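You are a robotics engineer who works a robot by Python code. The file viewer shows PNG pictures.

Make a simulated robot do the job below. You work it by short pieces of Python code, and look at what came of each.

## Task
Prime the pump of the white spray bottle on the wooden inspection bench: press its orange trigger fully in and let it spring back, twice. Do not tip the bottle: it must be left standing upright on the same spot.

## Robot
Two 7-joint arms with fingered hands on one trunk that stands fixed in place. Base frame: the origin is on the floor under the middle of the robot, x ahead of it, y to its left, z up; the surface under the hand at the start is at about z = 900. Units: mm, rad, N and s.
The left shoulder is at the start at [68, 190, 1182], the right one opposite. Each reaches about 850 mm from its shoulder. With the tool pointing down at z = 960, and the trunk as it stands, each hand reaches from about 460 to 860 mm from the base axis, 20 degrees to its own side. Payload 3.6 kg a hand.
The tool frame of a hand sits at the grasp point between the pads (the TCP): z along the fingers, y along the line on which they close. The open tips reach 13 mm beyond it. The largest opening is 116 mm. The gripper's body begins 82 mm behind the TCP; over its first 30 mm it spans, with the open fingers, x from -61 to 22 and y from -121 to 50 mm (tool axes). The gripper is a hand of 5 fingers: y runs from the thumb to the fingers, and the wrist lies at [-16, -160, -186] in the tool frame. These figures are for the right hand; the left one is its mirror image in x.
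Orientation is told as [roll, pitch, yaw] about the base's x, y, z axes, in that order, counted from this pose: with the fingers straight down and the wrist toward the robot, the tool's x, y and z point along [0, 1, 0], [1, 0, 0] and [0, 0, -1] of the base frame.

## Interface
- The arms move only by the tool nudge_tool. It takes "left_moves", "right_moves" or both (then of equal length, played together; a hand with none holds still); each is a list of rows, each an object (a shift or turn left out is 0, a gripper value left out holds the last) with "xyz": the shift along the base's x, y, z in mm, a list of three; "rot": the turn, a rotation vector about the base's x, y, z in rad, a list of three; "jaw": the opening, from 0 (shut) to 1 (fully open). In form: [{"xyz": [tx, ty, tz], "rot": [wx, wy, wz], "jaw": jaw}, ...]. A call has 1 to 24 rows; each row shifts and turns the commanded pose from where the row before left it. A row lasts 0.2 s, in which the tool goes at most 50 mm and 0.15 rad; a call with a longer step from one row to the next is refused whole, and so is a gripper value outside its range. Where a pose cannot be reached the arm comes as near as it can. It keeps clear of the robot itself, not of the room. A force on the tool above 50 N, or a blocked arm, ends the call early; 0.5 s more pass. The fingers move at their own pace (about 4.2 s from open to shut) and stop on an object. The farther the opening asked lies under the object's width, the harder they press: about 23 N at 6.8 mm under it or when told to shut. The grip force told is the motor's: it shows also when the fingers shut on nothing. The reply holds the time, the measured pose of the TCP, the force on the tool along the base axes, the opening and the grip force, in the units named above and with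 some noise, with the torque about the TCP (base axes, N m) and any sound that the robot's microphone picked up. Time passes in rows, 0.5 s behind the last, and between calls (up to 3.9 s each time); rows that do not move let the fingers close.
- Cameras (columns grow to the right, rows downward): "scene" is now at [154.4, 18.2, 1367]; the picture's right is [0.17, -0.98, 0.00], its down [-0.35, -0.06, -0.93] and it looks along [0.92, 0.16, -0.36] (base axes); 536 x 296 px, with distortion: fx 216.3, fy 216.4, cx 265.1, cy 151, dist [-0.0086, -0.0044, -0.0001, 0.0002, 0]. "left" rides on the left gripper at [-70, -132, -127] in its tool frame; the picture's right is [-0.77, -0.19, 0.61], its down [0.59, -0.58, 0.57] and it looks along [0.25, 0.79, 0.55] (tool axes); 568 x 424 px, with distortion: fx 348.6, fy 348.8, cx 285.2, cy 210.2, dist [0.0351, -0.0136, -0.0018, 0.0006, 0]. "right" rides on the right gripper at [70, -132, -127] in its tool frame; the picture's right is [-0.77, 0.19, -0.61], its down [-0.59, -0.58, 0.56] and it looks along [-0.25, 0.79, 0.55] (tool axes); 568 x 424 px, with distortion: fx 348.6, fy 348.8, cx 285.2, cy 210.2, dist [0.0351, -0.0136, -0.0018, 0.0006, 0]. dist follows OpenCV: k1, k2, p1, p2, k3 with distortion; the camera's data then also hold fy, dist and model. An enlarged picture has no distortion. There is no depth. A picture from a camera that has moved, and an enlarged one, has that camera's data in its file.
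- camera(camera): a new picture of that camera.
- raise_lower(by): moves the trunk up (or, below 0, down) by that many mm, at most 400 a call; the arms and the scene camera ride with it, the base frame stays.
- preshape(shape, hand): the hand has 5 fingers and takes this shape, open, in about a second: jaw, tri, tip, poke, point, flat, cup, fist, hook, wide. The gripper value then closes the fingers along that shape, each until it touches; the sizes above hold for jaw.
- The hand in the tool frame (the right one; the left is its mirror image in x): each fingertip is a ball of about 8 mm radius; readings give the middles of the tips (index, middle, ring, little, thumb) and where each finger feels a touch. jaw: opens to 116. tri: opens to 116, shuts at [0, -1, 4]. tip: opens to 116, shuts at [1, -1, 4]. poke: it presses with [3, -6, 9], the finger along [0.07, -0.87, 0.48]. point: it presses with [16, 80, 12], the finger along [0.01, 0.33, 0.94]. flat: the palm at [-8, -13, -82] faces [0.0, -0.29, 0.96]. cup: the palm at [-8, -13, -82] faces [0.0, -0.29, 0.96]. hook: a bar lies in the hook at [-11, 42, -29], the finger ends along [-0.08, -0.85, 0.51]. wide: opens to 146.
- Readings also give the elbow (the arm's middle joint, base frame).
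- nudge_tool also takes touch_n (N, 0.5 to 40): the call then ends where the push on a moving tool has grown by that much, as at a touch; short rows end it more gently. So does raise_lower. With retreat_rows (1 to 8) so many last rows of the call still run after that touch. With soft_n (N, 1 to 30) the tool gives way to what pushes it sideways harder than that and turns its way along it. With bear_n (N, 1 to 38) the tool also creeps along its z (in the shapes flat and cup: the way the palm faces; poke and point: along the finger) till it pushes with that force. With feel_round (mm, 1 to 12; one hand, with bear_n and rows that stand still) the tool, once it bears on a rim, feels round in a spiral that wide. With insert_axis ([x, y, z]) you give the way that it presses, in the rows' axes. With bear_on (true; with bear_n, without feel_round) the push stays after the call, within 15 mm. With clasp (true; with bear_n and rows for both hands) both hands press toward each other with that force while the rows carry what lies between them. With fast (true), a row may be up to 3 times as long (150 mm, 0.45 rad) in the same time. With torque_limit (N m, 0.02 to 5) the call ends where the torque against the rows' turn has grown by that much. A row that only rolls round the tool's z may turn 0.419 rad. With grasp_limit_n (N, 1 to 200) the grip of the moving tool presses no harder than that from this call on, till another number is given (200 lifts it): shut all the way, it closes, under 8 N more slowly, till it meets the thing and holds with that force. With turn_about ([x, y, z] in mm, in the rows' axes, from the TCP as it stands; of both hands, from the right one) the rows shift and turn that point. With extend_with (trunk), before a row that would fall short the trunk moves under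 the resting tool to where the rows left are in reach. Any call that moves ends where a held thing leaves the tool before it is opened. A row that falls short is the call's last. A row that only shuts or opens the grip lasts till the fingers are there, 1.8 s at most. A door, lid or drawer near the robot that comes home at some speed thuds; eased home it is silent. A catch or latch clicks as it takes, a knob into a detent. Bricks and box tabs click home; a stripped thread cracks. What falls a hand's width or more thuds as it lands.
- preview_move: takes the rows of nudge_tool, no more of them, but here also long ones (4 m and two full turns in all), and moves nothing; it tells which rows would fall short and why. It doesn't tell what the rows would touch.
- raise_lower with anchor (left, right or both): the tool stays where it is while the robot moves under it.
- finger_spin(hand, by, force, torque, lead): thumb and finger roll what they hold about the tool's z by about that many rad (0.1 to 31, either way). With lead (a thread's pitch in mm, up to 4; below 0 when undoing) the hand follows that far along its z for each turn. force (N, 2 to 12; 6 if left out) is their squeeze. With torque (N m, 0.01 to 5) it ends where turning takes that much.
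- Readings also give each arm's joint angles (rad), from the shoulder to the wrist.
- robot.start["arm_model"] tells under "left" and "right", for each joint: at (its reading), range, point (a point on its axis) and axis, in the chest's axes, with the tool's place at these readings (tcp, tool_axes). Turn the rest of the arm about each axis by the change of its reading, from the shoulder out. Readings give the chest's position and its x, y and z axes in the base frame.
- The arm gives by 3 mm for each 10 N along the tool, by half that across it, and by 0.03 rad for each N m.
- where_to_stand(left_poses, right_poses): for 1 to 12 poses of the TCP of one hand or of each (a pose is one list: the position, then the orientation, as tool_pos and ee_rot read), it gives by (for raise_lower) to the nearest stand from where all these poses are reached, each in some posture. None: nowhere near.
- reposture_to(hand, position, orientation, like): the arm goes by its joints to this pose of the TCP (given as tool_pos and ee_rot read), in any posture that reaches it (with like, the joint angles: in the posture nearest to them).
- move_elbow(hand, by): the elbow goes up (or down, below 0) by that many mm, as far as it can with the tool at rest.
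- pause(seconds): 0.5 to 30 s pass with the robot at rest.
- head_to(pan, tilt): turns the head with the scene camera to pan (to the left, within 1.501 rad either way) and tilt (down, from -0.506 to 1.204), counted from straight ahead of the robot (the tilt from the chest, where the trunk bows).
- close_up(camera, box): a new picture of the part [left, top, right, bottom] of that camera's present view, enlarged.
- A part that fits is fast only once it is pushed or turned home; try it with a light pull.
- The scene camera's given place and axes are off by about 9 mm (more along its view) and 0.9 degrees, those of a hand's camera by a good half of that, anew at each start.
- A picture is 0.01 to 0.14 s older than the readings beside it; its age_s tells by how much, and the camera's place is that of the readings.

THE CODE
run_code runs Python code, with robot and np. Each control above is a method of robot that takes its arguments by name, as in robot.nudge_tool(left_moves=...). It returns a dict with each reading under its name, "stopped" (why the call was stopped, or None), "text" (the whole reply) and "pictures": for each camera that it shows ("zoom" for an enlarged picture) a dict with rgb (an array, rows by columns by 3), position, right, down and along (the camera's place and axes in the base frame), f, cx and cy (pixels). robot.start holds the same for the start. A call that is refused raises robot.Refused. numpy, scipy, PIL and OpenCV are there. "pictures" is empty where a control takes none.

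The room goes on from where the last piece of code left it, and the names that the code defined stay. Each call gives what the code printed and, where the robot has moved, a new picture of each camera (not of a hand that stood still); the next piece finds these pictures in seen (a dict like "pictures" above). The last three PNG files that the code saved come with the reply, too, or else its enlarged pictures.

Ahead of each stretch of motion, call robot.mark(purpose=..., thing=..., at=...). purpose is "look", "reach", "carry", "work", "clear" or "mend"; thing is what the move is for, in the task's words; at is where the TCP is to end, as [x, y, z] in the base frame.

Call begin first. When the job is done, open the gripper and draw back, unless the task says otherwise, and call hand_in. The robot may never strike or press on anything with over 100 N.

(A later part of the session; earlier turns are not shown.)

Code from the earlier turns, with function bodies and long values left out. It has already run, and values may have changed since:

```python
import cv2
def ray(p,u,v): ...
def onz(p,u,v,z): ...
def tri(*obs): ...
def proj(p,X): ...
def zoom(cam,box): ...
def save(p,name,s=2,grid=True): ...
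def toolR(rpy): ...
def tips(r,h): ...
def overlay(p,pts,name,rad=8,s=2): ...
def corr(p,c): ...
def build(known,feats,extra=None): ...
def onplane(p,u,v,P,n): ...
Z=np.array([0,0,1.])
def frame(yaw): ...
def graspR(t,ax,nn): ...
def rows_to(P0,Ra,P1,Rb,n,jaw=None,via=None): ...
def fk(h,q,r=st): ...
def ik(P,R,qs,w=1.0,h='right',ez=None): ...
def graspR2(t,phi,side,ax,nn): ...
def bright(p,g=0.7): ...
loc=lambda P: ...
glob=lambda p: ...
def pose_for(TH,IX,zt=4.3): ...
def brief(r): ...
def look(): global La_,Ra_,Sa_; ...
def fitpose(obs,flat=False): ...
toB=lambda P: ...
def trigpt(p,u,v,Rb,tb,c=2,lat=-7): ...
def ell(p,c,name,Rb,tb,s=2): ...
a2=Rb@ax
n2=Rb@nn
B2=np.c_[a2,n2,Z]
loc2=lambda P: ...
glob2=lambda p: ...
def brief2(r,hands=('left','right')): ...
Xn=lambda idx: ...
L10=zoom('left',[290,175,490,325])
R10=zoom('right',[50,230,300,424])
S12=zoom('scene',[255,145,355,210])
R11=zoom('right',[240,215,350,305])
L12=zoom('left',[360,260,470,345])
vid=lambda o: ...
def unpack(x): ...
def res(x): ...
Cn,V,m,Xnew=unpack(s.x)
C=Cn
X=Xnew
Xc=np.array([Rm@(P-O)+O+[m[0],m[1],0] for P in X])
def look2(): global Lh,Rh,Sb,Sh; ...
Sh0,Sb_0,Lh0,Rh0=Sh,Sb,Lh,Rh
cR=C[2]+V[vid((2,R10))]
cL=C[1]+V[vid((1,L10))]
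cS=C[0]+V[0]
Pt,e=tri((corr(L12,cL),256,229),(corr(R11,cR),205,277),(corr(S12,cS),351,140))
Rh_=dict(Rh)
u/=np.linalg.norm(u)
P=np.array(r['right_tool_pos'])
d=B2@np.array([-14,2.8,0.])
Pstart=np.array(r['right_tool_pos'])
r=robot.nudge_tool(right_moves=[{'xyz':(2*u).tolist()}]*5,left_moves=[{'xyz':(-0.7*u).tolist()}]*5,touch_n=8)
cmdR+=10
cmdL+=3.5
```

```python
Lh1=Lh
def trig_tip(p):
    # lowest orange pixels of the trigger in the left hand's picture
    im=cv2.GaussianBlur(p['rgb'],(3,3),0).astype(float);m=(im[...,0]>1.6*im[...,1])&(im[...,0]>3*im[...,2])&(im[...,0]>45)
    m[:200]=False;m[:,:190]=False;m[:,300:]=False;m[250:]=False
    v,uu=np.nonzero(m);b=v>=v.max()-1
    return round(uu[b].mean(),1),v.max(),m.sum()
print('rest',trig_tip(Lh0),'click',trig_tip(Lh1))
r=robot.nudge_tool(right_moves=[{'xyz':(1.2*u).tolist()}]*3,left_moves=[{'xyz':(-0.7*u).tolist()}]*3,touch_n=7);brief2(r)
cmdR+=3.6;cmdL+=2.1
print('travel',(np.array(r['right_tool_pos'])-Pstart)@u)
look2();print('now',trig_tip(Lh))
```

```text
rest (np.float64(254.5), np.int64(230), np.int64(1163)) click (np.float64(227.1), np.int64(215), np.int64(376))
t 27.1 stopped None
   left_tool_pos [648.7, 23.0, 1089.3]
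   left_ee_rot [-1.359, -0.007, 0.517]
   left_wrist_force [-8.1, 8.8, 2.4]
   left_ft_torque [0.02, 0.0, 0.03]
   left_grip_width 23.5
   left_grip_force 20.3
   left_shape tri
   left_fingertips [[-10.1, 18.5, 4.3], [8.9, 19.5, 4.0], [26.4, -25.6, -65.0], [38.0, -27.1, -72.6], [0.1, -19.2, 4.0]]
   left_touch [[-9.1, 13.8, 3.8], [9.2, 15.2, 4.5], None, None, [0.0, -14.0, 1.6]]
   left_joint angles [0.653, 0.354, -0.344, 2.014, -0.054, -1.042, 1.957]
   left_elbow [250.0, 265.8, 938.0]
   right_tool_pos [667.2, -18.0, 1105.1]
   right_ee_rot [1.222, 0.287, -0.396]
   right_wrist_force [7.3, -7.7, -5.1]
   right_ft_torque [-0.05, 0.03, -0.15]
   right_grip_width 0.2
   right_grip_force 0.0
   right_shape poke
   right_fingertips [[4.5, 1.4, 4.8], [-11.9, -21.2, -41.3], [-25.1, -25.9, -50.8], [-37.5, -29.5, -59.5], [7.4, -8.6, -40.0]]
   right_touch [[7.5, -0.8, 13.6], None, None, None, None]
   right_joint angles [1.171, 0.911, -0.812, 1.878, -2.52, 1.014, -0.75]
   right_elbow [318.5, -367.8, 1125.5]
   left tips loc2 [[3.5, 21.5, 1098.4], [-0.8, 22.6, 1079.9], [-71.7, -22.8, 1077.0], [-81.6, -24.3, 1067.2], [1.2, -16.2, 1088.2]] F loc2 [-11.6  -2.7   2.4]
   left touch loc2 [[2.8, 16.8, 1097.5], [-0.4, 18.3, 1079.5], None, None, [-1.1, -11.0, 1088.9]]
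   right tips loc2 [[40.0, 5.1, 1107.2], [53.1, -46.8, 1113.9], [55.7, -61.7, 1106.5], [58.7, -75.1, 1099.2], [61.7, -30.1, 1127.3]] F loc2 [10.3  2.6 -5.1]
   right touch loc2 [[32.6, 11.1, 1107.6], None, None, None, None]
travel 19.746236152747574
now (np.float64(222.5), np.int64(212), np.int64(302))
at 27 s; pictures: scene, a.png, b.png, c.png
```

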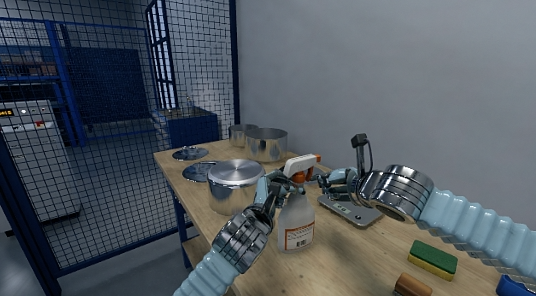

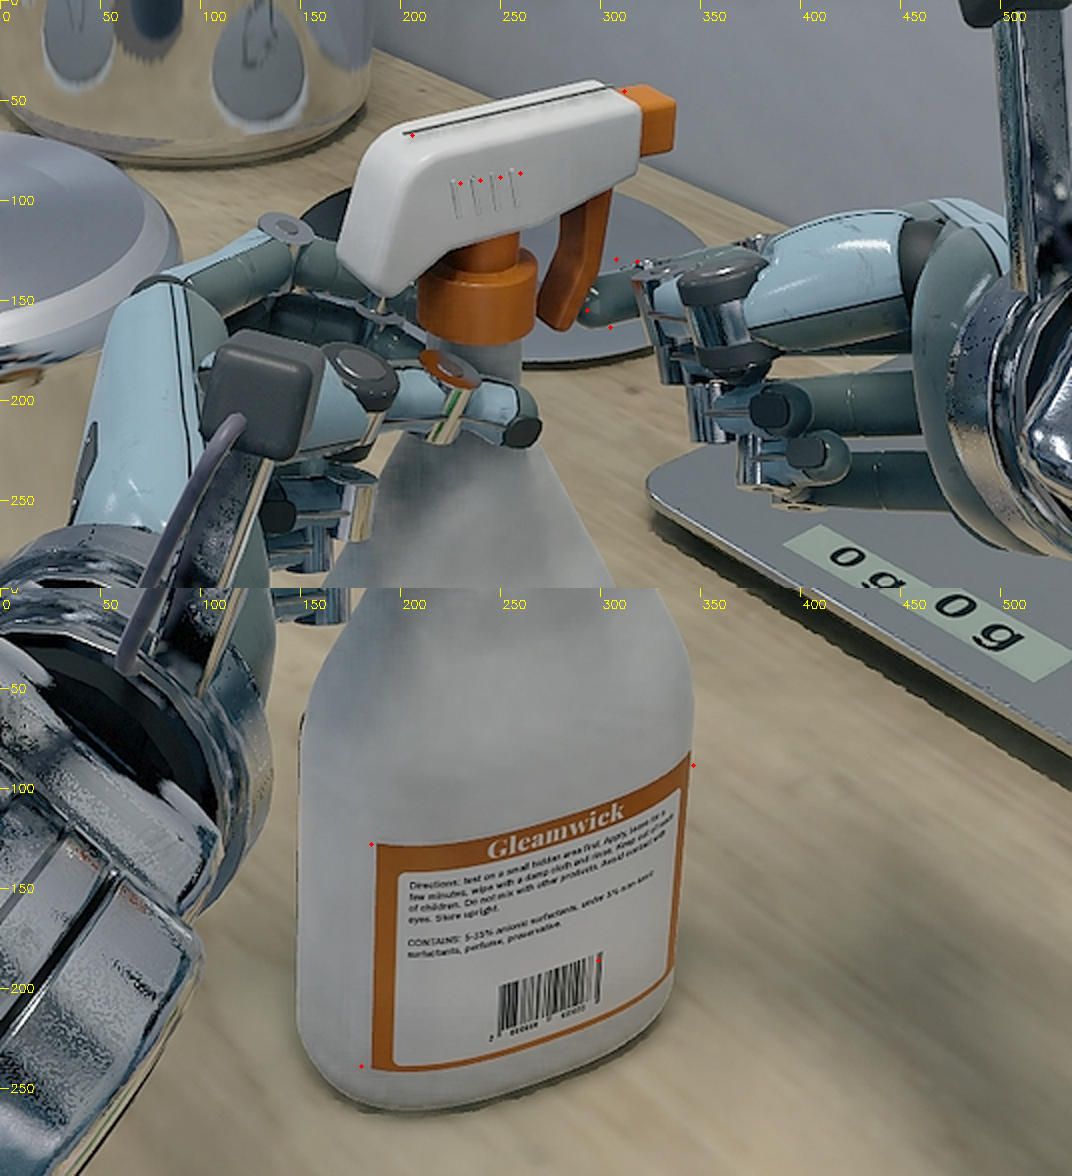

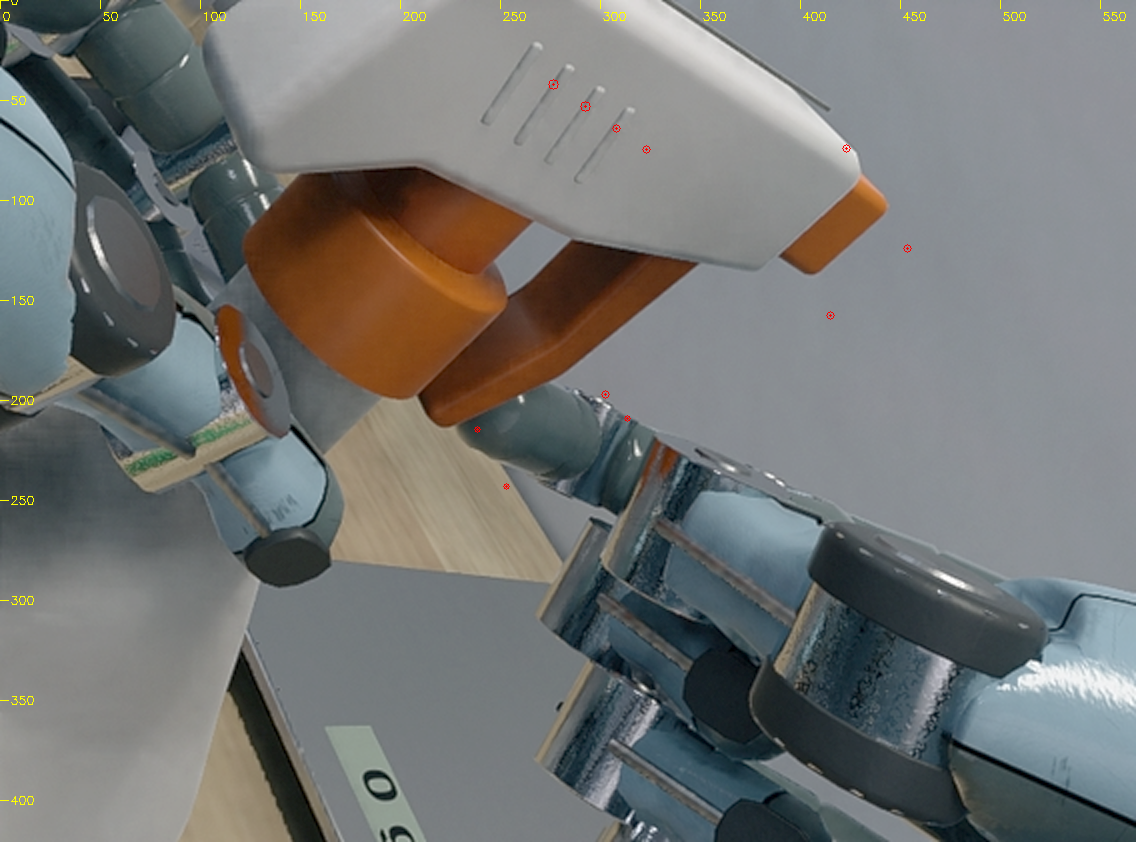

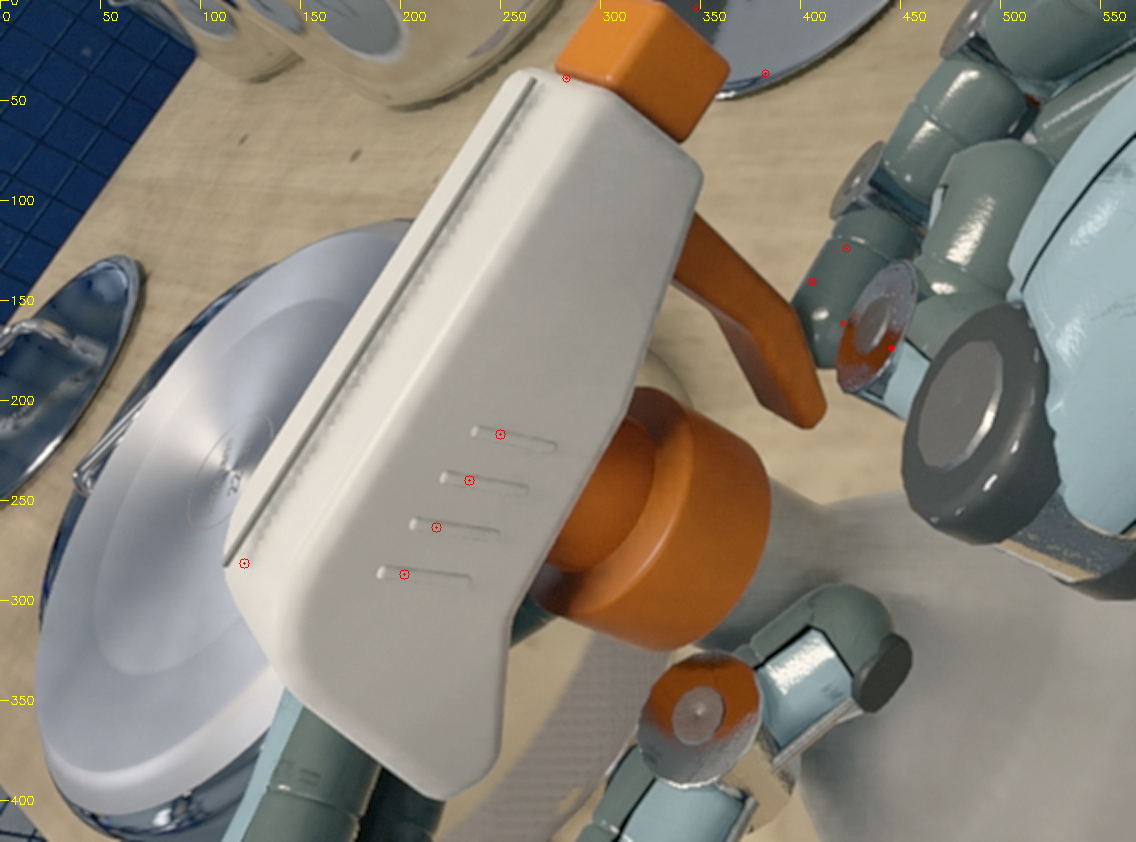

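```python
Lh2=Lh
r=robot.nudge_tool(right_moves=[{'xyz':(1.0*u+0.2*Z).tolist()}]*3,left_moves=[{'xyz':(-0.5*u-0.2*Z).tolist()}]*3,touch_n=6);brief2(r)
cmdR+=3.0;cmdL+=1.5
print('travel',(np.array(r['right_tool_pos'])-Pstart)@u)
look2();print('now',trig_tip(Lh))
```

```text
t 28.2 stopped None
   left_tool_pos [649.0, 23.3, 1089.5]
   left_ee_rot [-1.359, -0.009, 0.519]
   left_wrist_force [-10.4, 12.0, 4.9]
   left_ft_torque [0.01, 0.0, -0.02]
   left_grip_width 23.5
   left_grip_force 20.2
   left_shape tri
   left_fingertips [[-10.1, 18.5, 4.3], [8.9, 19.5, 4.0], [26.4, -25.6, -65.0], [38.0, -27.1, -72.6], [0.1, -19.2, 4.0]]
   left_touch [[-9.5, 13.7, 3.5], [9.4, 14.5, 5.1], None, None, [-0.2, -13.8, 1.9]]
   left_joint angles [0.653, 0.353, -0.342, 2.012, -0.058, -1.04, 1.957]
   left_elbow [249.6, 265.8, 938.1]
   right_tool_pos [666.2, -15.3, 1107.0]
   right_ee_rot [1.228, 0.289, -0.397]
   right_wrist_force [8.7, -12.1, -5.0]
   right_ft_torque [-0.01, 0.07, -0.18]
   right_grip_width 0.2
   right_grip_force 0.0
   right_shape poke
   right_fingertips [[3.7, 1.8, 5.2], [-10.6, -21.0, -40.6], [-25.1, -25.9, -50.8], [-37.5, -29.5, -59.5], [7.4, -8.6, -40.0]]
   right_touch [[7.8, -1.5, 14.3], None, None, None, None]
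   right_joint angles [1.171, 0.908, -0.81, 1.88, -2.524, 1.019, -0.744]
   right_elbow [319.3, -368.6, 1123.5]
   left tips loc2 [[3.3, 21.9, 1098.6], [-1.0, 23.0, 1080.1], [-71.8, -22.5, 1077.1], [-81.6, -24.0, 1067.4], [1.2, -15.7, 1088.4]] F loc2 [-15.6  -3.2   4.9]
   left touch loc2 [[2.5, 17.1, 1098.2], [0.1, 18.0, 1079.4], None, None, [-0.9, -10.4, 1089.2]]
   right tips loc2 [[37.2, 5.7, 1108.2], [49.8, -45.2, 1116.5], [52.7, -61.3, 1108.1], [55.6, -74.7, 1100.7], [58.9, -29.8, 1129.0]] F loc2 [14.8  1.7 -5. ]
   right touch loc2 [[28.8, 11.7, 1109.9], None, None, None, None]
travel 22.57231135174726
now (np.float64(222.3), np.int64(211), np.int64(252))
at 28 s; pictures: scene, a.png, b.png, c.png
```

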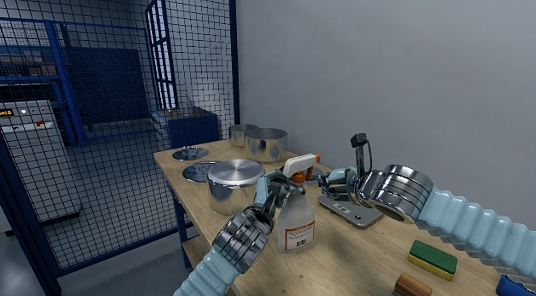

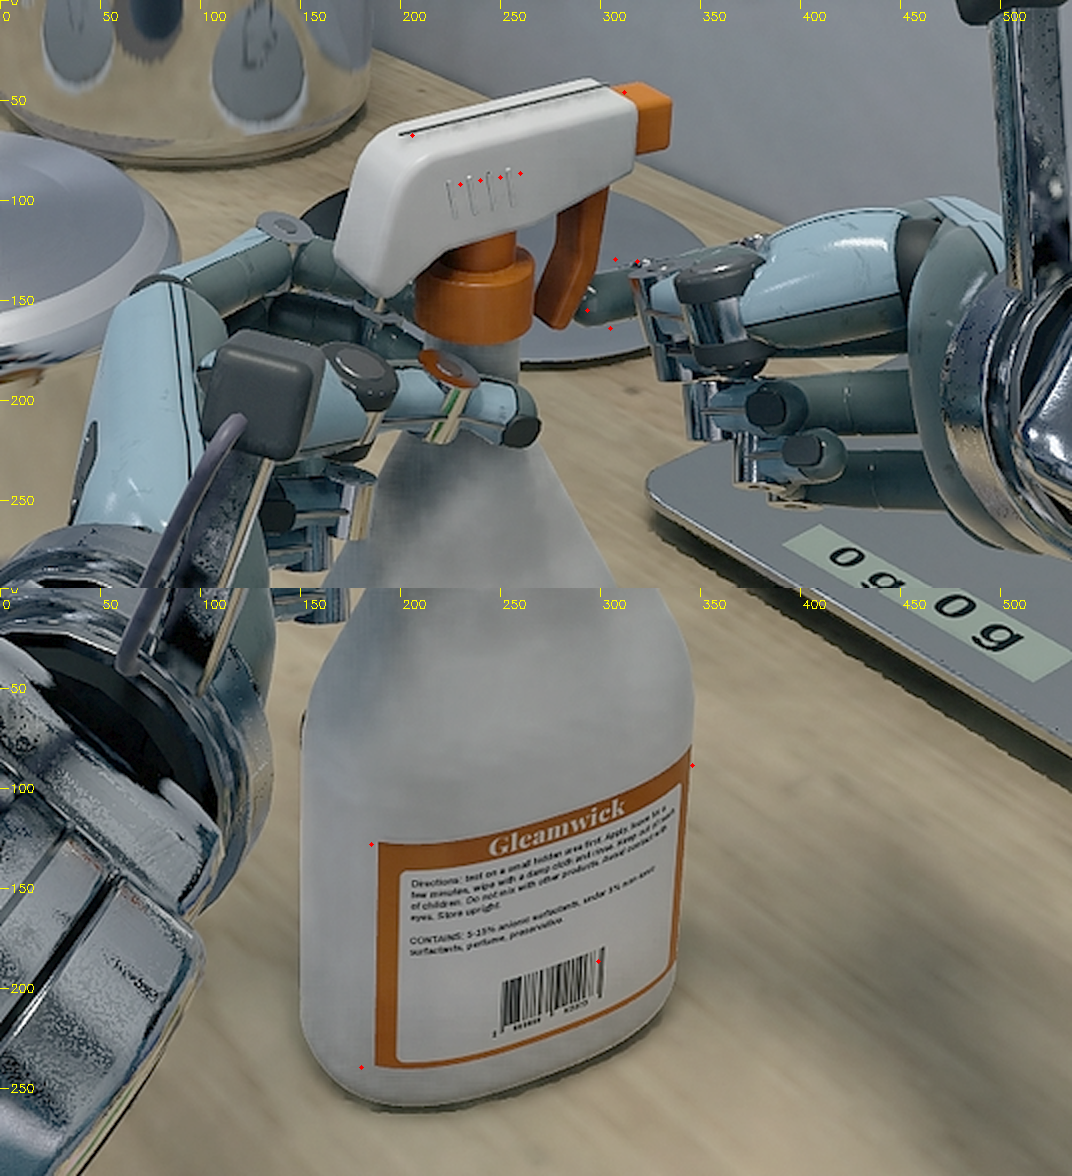

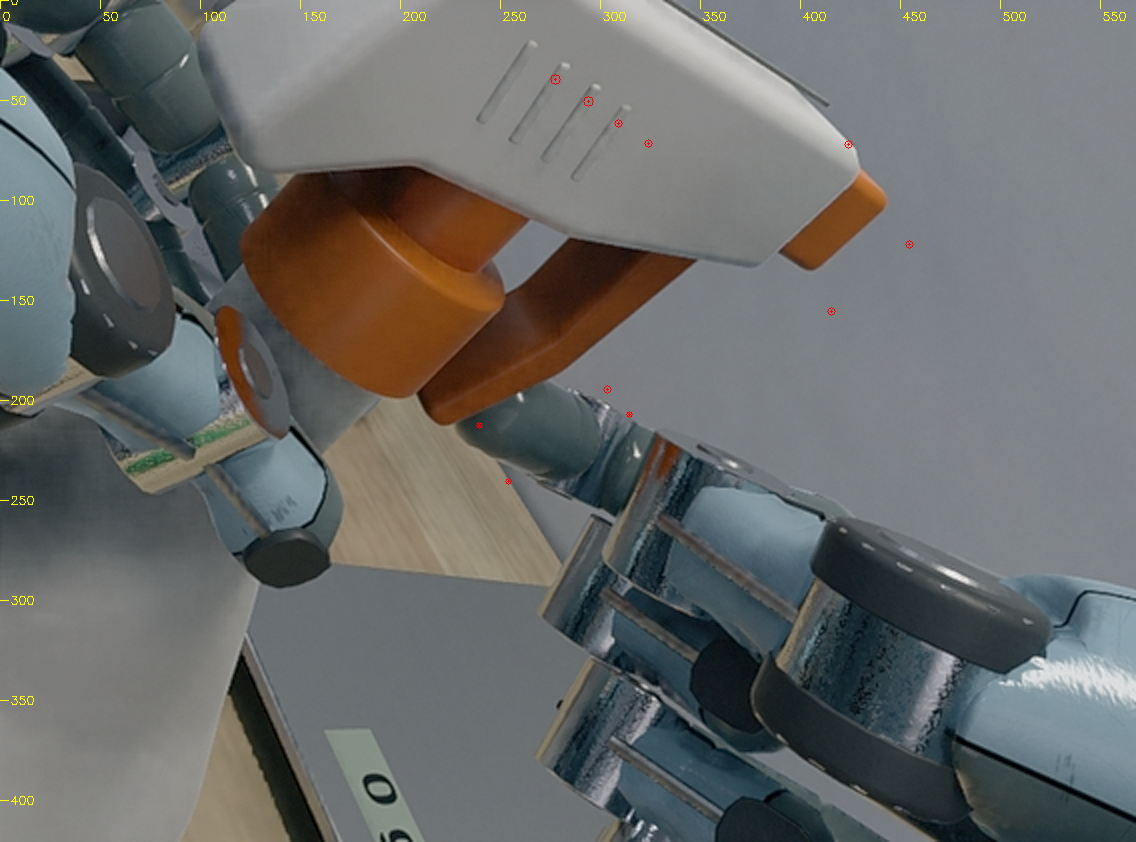

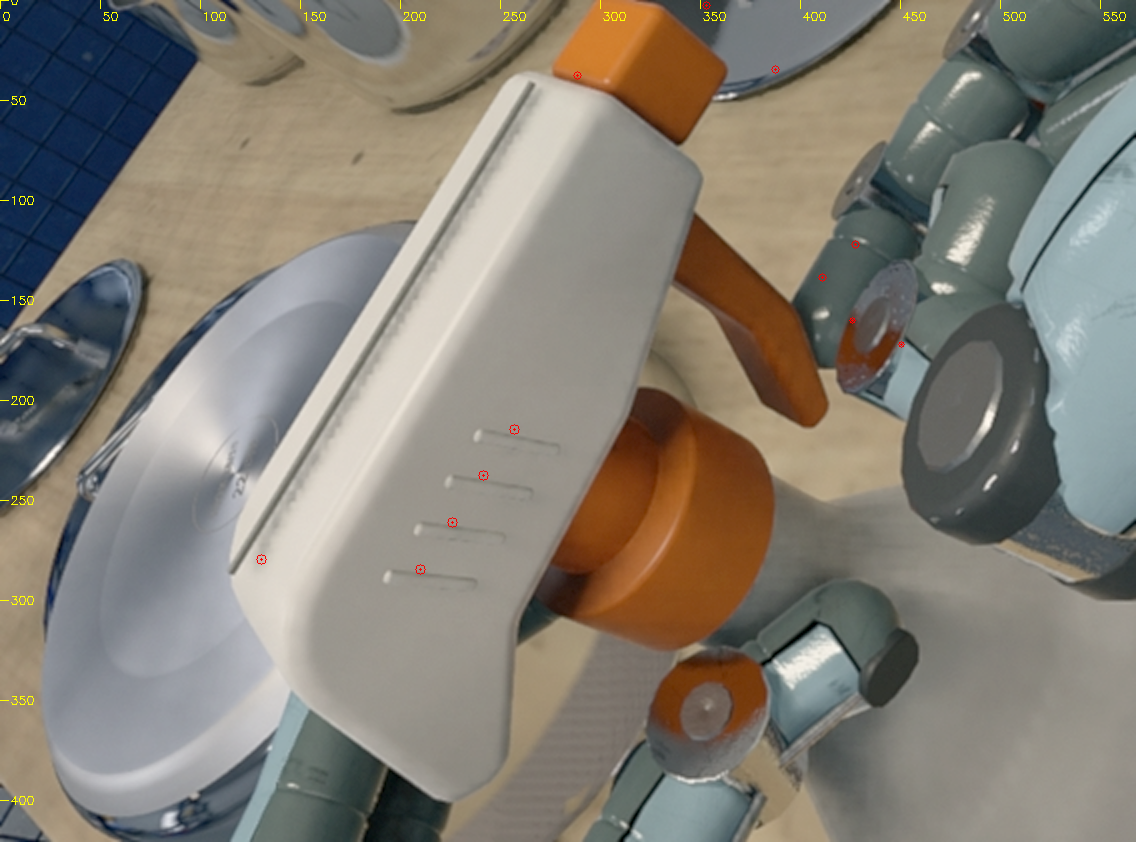

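```python
def stroke(path,zR=0.,zL=0.):
    global cmdR,cmdL
    rr=[];rl=[];n=len(path)
    for a,b in path:
        rr.append({'xyz':((a-cmdR)*u+zR/n*Z).tolist()});rl.append({'xyz':(-(b-cmdL)*u+zL/n*Z).tolist()});cmdR,cmdL=a,b
    return dict(right_moves=rr,left_moves=rl)
robot.mark(purpose='work',thing='orange trigger of the white spray bottle',at=(Pstart+1*u).tolist())
r=robot.nudge_tool(**stroke([(27.5,5.4),(23,4.5),(18,3.6),(13,2.8),(8.5,2.0),(4.5,0.5),(1,0.3)],zR=-0.6));brief2(r)
look2();print('now',trig_tip(Lh),'rest',trig_tip(Lh0))
```

```text
t 30.1 stopped None
   left_tool_pos [648.6, 23.3, 1090.4]
   left_ee_rot [-1.361, -0.005, 0.512]
   left_wrist_force [0.4, -0.1, 3.6]
   left_ft_torque [0.02, -0.06, 0.03]
   left_grip_width 23.5
   left_grip_force 19.8
   left_shape tri
   left_fingertips [[-9.8, 19.0, 5.3], [8.9, 19.5, 5.1], [26.4, -25.6, -65.0], [38.0, -27.1, -72.6], [0.1, -19.2, 4.0]]
   left_touch [[-10.3, 15.7, 3.7], [8.7, 16.1, 6.2], None, None, [0.2, -13.8, 1.7]]
   left_joint angles [0.653, 0.367, -0.349, 2.018, -0.045, -1.042, 1.965]
   left_elbow [251.0, 271.7, 940.2]
   right_tool_pos [677.9, -35.2, 1107.2]
   right_ee_rot [1.234, 0.285, -0.376]
   right_wrist_force [-0.3, -0.5, -0.3]
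   right_ft_torque [0.0, -0.02, -0.01]
   right_grip_width 0.2
   right_grip_force 0.0
   right_shape poke
   right_fingertips [[3.3, -5.8, 2.6], [-10.4, -21.0, -42.7], [-25.1, -25.9, -50.8], [-37.5, -29.5, -59.5], [7.4, -8.6, -40.0]]
   right_touch [[8.4, -9.0, 12.4], None, None, None, None]
   right_joint angles [1.162, 0.948, -0.799, 1.833, -2.461, 0.934, -0.81]
   right_elbow [312.9, -378.6, 1127.0]
   left tips loc2 [[4.2, 22.0, 1099.0], [0.1, 22.6, 1080.7], [-72.1, -22.5, 1078.0], [-82.0, -23.9, 1068.2], [0.8, -16.1, 1089.4]] F loc2 [0.3 0.3 3.6]
   left touch loc2 [[2.7, 18.7, 1099.8], [1.2, 19.2, 1080.7], None, None, [-1.4, -10.7, 1089.8]]
   right tips loc2 [[56.2, -0.4, 1111.0], [75.2, -45.9, 1117.2], [77.0, -60.6, 1107.9], [80.1, -73.9, 1100.4], [82.6, -29.1, 1129.0]] F loc2 [ 0.3 -0.5 -0.3]
   right touch loc2 [[47.3, 6.4, 1113.4], None, None, None, None]
now (np.float64(256.7), np.int64(229), np.int64(955)) rest (np.float64(254.5), np.int64(230), np.int64(1163))
at 30 s; pictures: scene, right, a.png, b.png, c.png
```

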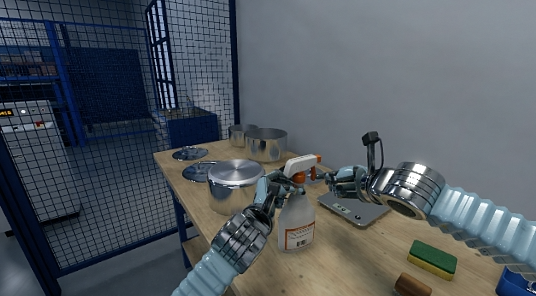

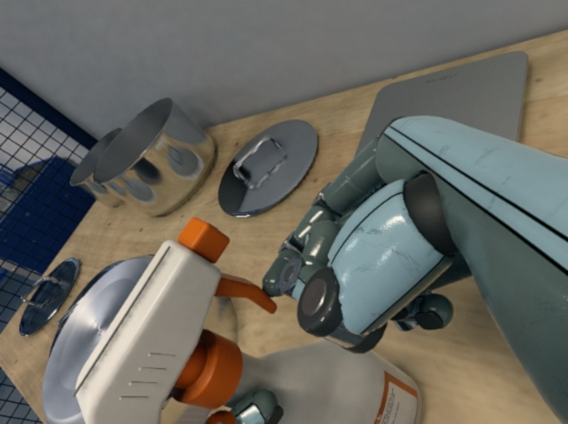

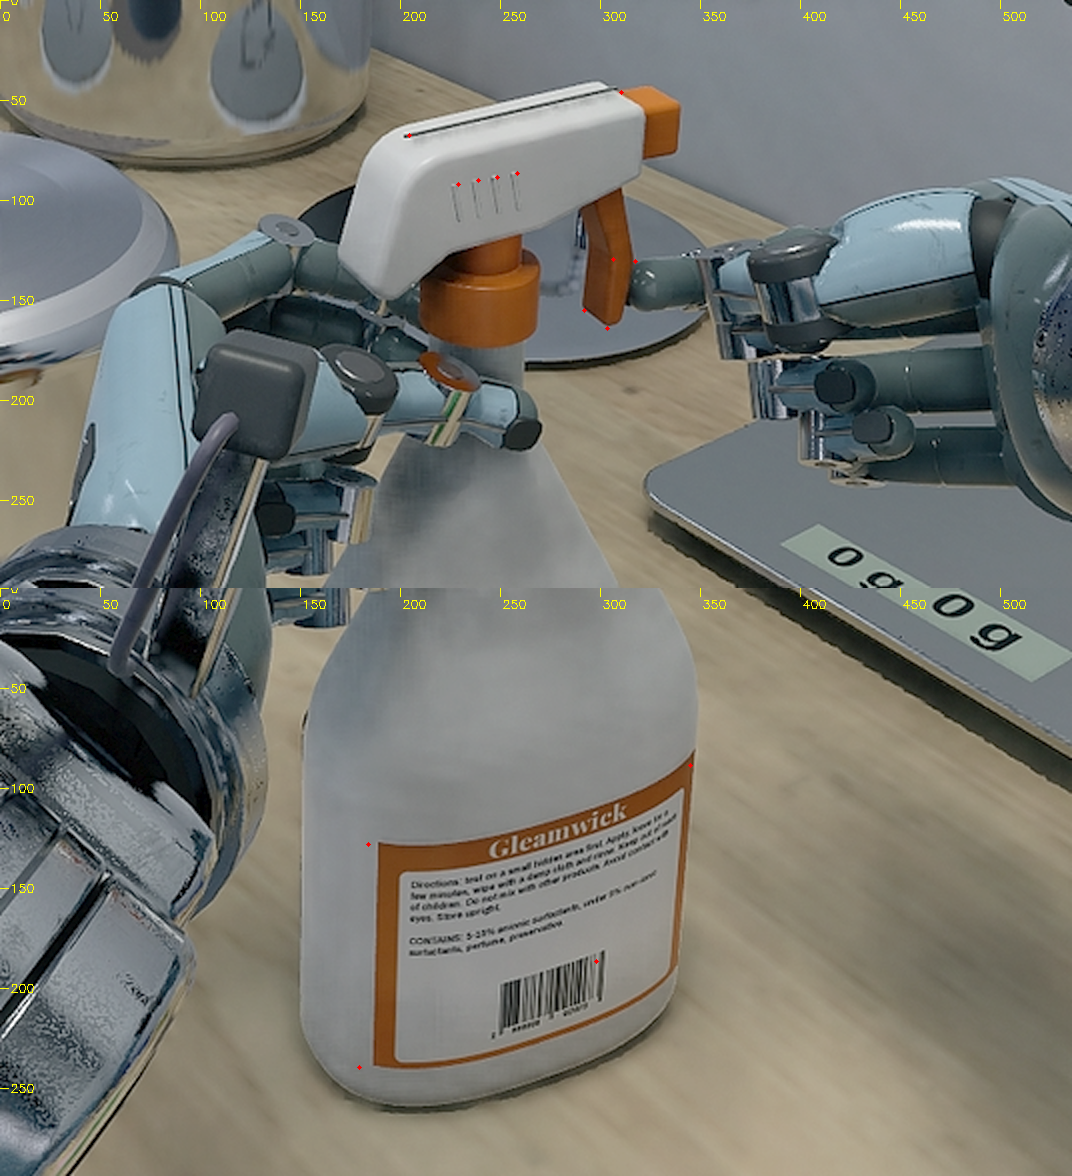

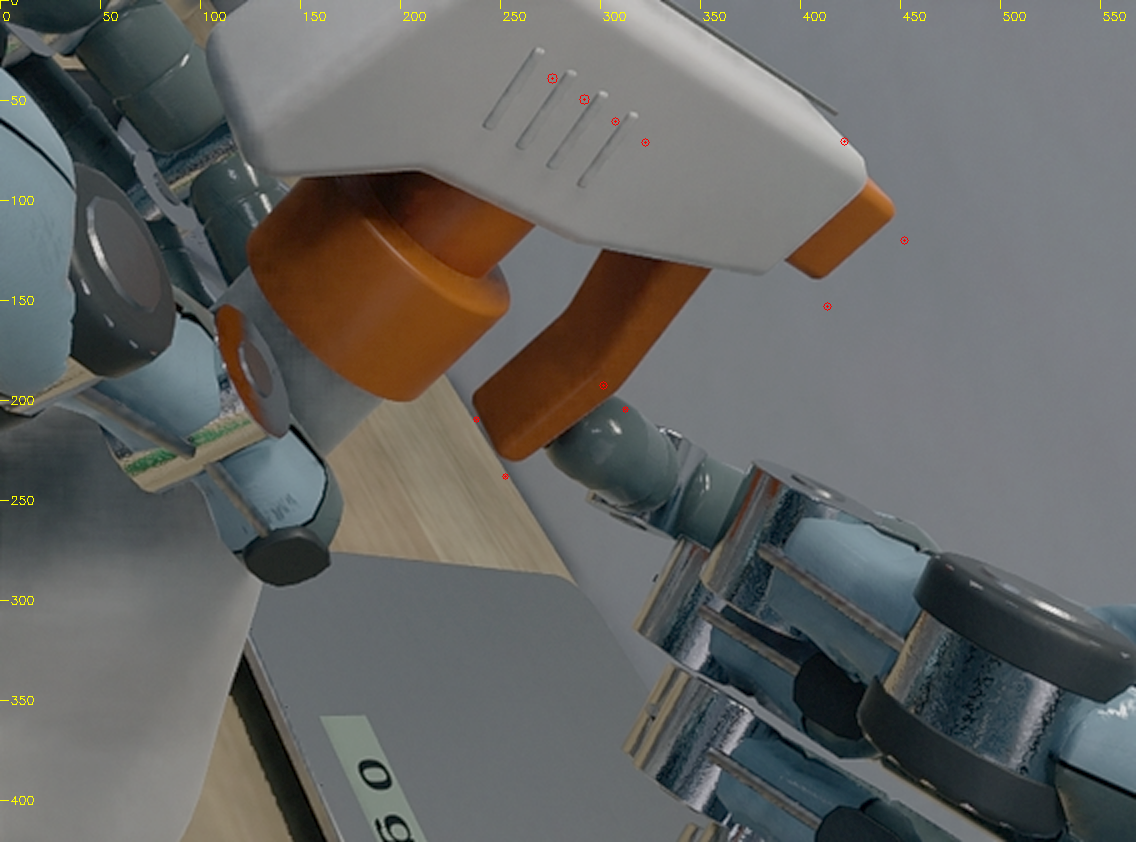

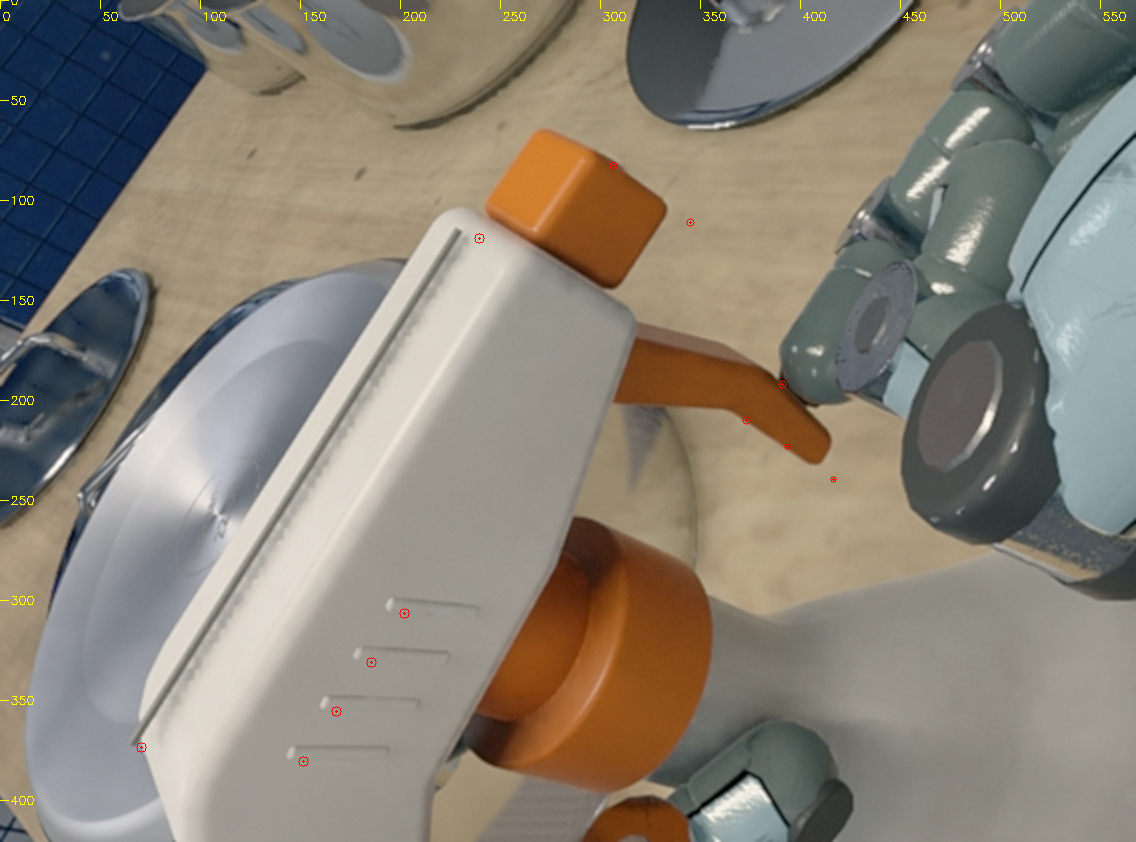

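```python
PL0=np.array(r['left_tool_pos'])
robot.mark(purpose='work',thing='orange trigger of the white spray bottle',at=(Pstart+22*u).tolist())
r=robot.nudge_tool(touch_n=15,**stroke([(4.5,0.8),(8.5,2.0),(13,2.8),(17.5,3.6),(22,4.4),(25.5,5.2),(28,6.0),(29.6,6.6)],zR=0.4));brief2(r)
print('travel',(np.array(r['right_tool_pos'])-Pstart)@u)
look2();print('now',trig_tip(Lh))
```

```text
t 32.2 stopped None
   left_tool_pos [649.7, 26.0, 1090.1]
   left_ee_rot [-1.359, -0.007, 0.521]
   left_wrist_force [-5.2, 10.2, 4.4]
   left_ft_torque [0.04, -0.09, 0.08]
   left_grip_width 23.6
   left_grip_force 19.9
   left_shape tri
   left_fingertips [[-9.9, 19.8, 3.5], [8.5, 21.2, 4.3], [26.4, -25.6, -65.0], [38.0, -27.1, -72.6], [0.1, -19.2, 4.0]]
   left_touch [[-10.0, 14.9, 3.7], [9.5, 16.3, 4.5], None, None, [-1.0, -14.0, 2.4]]
   left_joint angles [0.654, 0.36, -0.347, 2.011, -0.059, -1.042, 1.965]
   left_elbow [251.8, 266.2, 941.3]
   right_tool_pos [664.5, -16.6, 1107.3]
   right_ee_rot [1.228, 0.286, -0.395]
   right_wrist_force [4.3, -10.1, -2.2]
   right_ft_torque [0.0, 0.04, -0.2]
   right_grip_width 0.2
   right_grip_force 0.0
   right_shape poke
   right_fingertips [[5.2, 5.0, 5.6], [-14.5, -21.0, -41.0], [-28.4, -25.7, -50.6], [-37.5, -29.5, -59.5], [7.4, -8.6, -40.0]]
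   right_touch [[8.1, 2.1, 14.8], None, None, None, None]
   right_joint angles [1.169, 0.909, -0.806, 1.885, -2.522, 1.019, -0.747]
   right_elbow [319.0, -367.3, 1125.7]
   heard click
   left tips loc2 [[0.5, 25.1, 1099.2], [-2.6, 26.6, 1081.0], [-73.7, -20.8, 1077.8], [-83.6, -22.3, 1068.0], [-0.8, -13.8, 1089.0]] F loc2 [-11.4   0.5   4.4]
   left touch loc2 [[0.7, 20.2, 1099.2], [-2.6, 21.7, 1080.0], None, None, [-2.2, -8.6, 1090.5]]
   right tips loc2 [[39.6, 6.4, 1108.8], [50.5, -49.3, 1113.3], [53.2, -64.6, 1105.2], [56.1, -76.8, 1100.9], [59.2, -31.9, 1129.3]] F loc2 [10.9 -1.2 -2.2]
   right touch loc2 [[31.4, 12.2, 1109.3], None, None, None, None]
travel 22.346566983557135
now (np.float64(223.3), np.int64(208), np.int64(162))
at 32 s; pictures: scene, right, a.png, b.png, c.png
```

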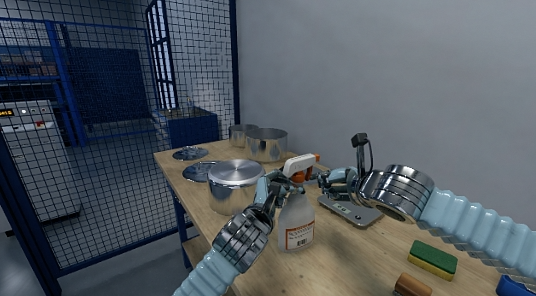

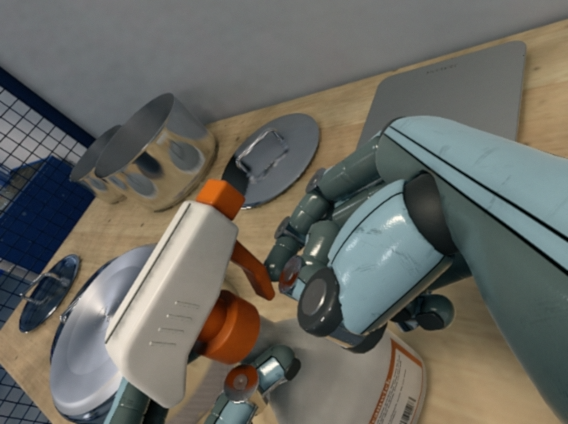

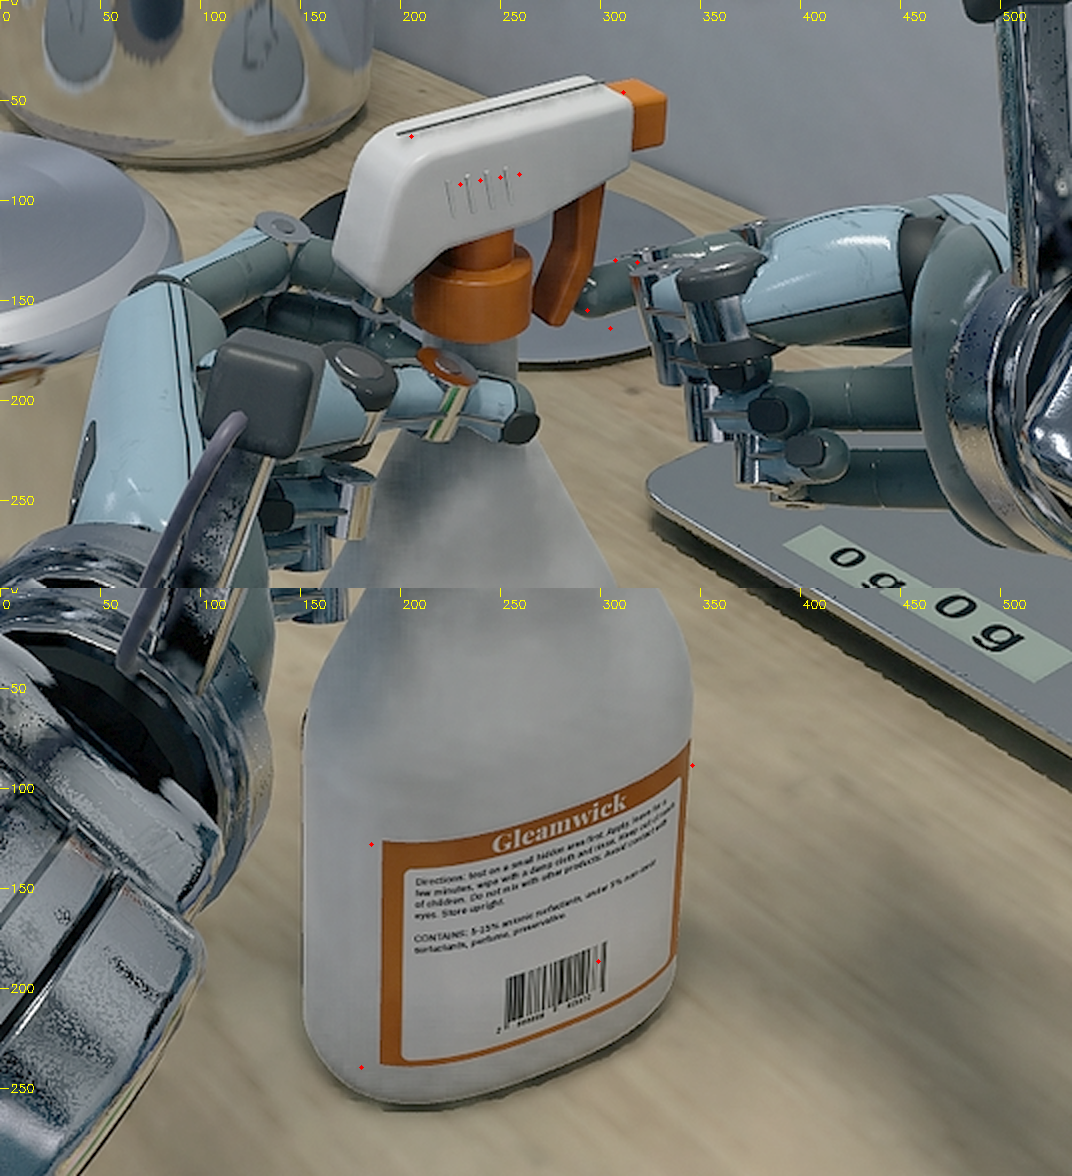

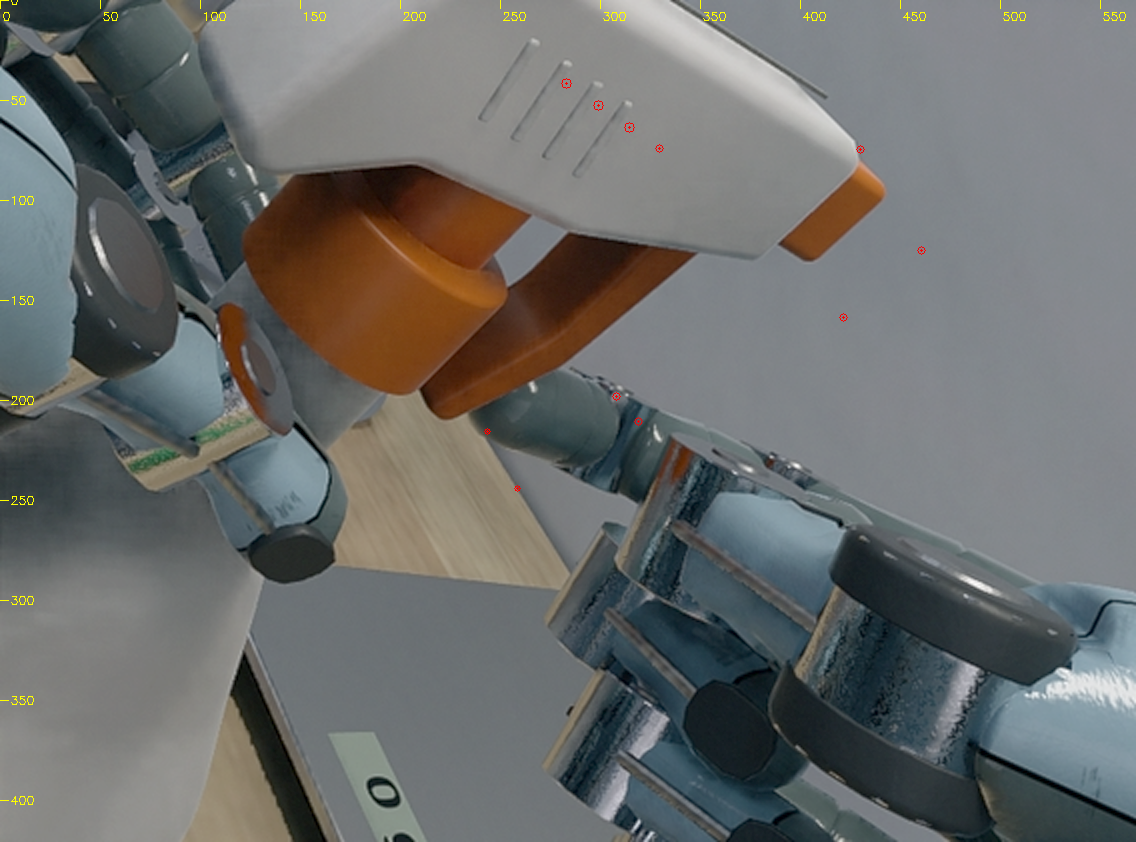

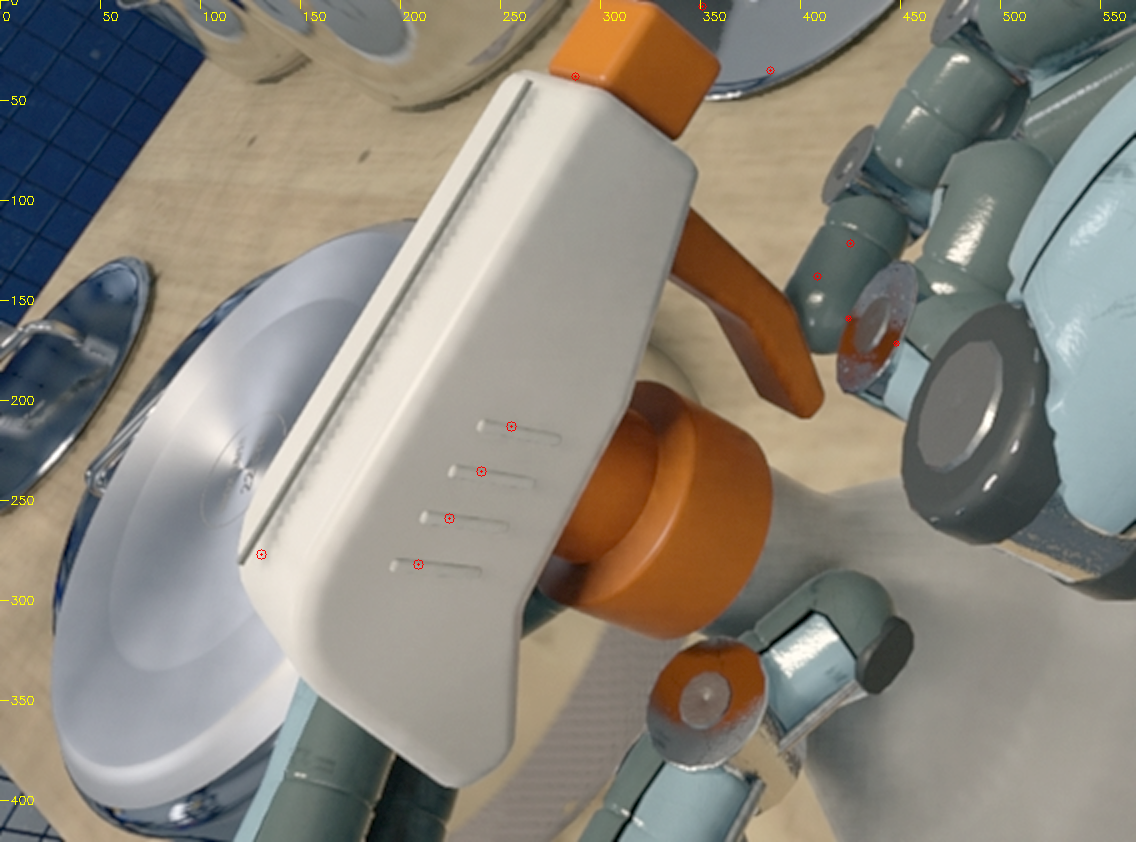

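```python
robot.mark(purpose='work',thing='orange trigger of the white spray bottle',at=(Pstart-4*u).tolist())
mv=stroke([(27,5.3),(23,4.5),(18,3.6),(13,2.8),(8.5,2.0),(3.5,0.5),(-4,0.3)],zR=-0.4)
r=robot.nudge_tool(**mv)
print(r['stopped'],r.get('heard'),r['right_wrist_force'],r['left_wrist_force'])
if r['stopped'] is None:
    d=B2@np.array([95,-55,10.])
    robot.mark(purpose='clear',thing='orange trigger of the white spray bottle',at=(np.array(r['right_tool_pos'])+d).tolist())
    P=np.array(r['right_tool_pos']);Rr=toolR(r['right_ee_rot'])
    r=robot.nudge_tool(right_moves=rows_to(P,Rr,P+d,Rr,6,via=P+55*a2))
brief2(r)
look2();print('now',trig_tip(Lh),'rest',trig_tip(Lh0))
overlay(corr(Sb,cS),X[4:8],'c.png',rad=0.6,s=3)
```

```text
None None [-0.5, -0.2, 0.3] [1.0, -1.2, 6.6]
t 35.8 stopped None
   left_tool_pos [647.9, 24.4, 1090.4]
   left_ee_rot [-1.366, -0.008, 0.51]
   left_wrist_force [2.3, -2.2, 6.5]
   left_ft_torque [-0.03, -0.12, -0.01]
   left_grip_width 23.6
   left_grip_force 20.1
   left_shape tri
   left_fingertips [[-9.9, 19.8, 3.5], [9.8, 21.4, 4.6], [26.4, -25.6, -65.0], [38.0, -27.1, -72.6], [0.1, -19.2, 4.0]]
   left_touch [[-10.2, 15.3, 4.6], [9.0, 16.0, 5.9], None, None, [-1.2, -14.2, 3.1]]
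   left_joint angles [0.651, 0.361, -0.347, 2.014, -0.049, -1.031, 1.962]
   left_elbow [248.9, 268.8, 940.9]
   right_tool_pos [677.8, -147.6, 1118.7]
   right_ee_rot [1.235, 0.283, -0.377]
   right_wrist_force [-1.3, 0.6, -0.2]
   right_ft_torque [-0.02, -0.04, -0.03]
   right_grip_width 0.2
   right_grip_force 0.1
   right_shape poke
   right_fingertips [[7.0, 0.2, 4.4], [-16.3, -21.3, -40.5], [-29.2, -25.8, -51.0], [-38.5, -28.8, -59.8], [7.4, -8.6, -40.0]]
   right_joint angles [1.063, 1.223, -0.738, 1.799, -2.155, 0.716, -1.047]
   right_elbow [256.4, -441.0, 1154.8]
   left tips loc2 [[1.1, 22.7, 1099.5], [-1.8, 24.5, 1080.0], [-73.4, -22.4, 1077.6], [-83.2, -23.8, 1067.7], [-0.5, -16.2, 1089.3]] F loc2 [3.  0.9 6.5]
   left touch loc2 [[2.3, 18.2, 1099.6], [-0.4, 19.1, 1080.5], None, None, [-1.1, -11.2, 1090.8]]
   right tips loc2 [[157.4, -49.2, 1123.6], [171.4, -102.3, 1122.7], [175.1, -117.6, 1115.6], [178.7, -129.3, 1110.8], [180.4, -84.3, 1140.5]] F loc2 [-1.2 -0.8 -0.2]
now (np.float64(260.5), np.int64(224), np.int64(764)) rest (np.float64(254.5), np.int64(230), np.int64(1163))
at 36 s; pictures: scene, right, a.png, b.png, c.png
```

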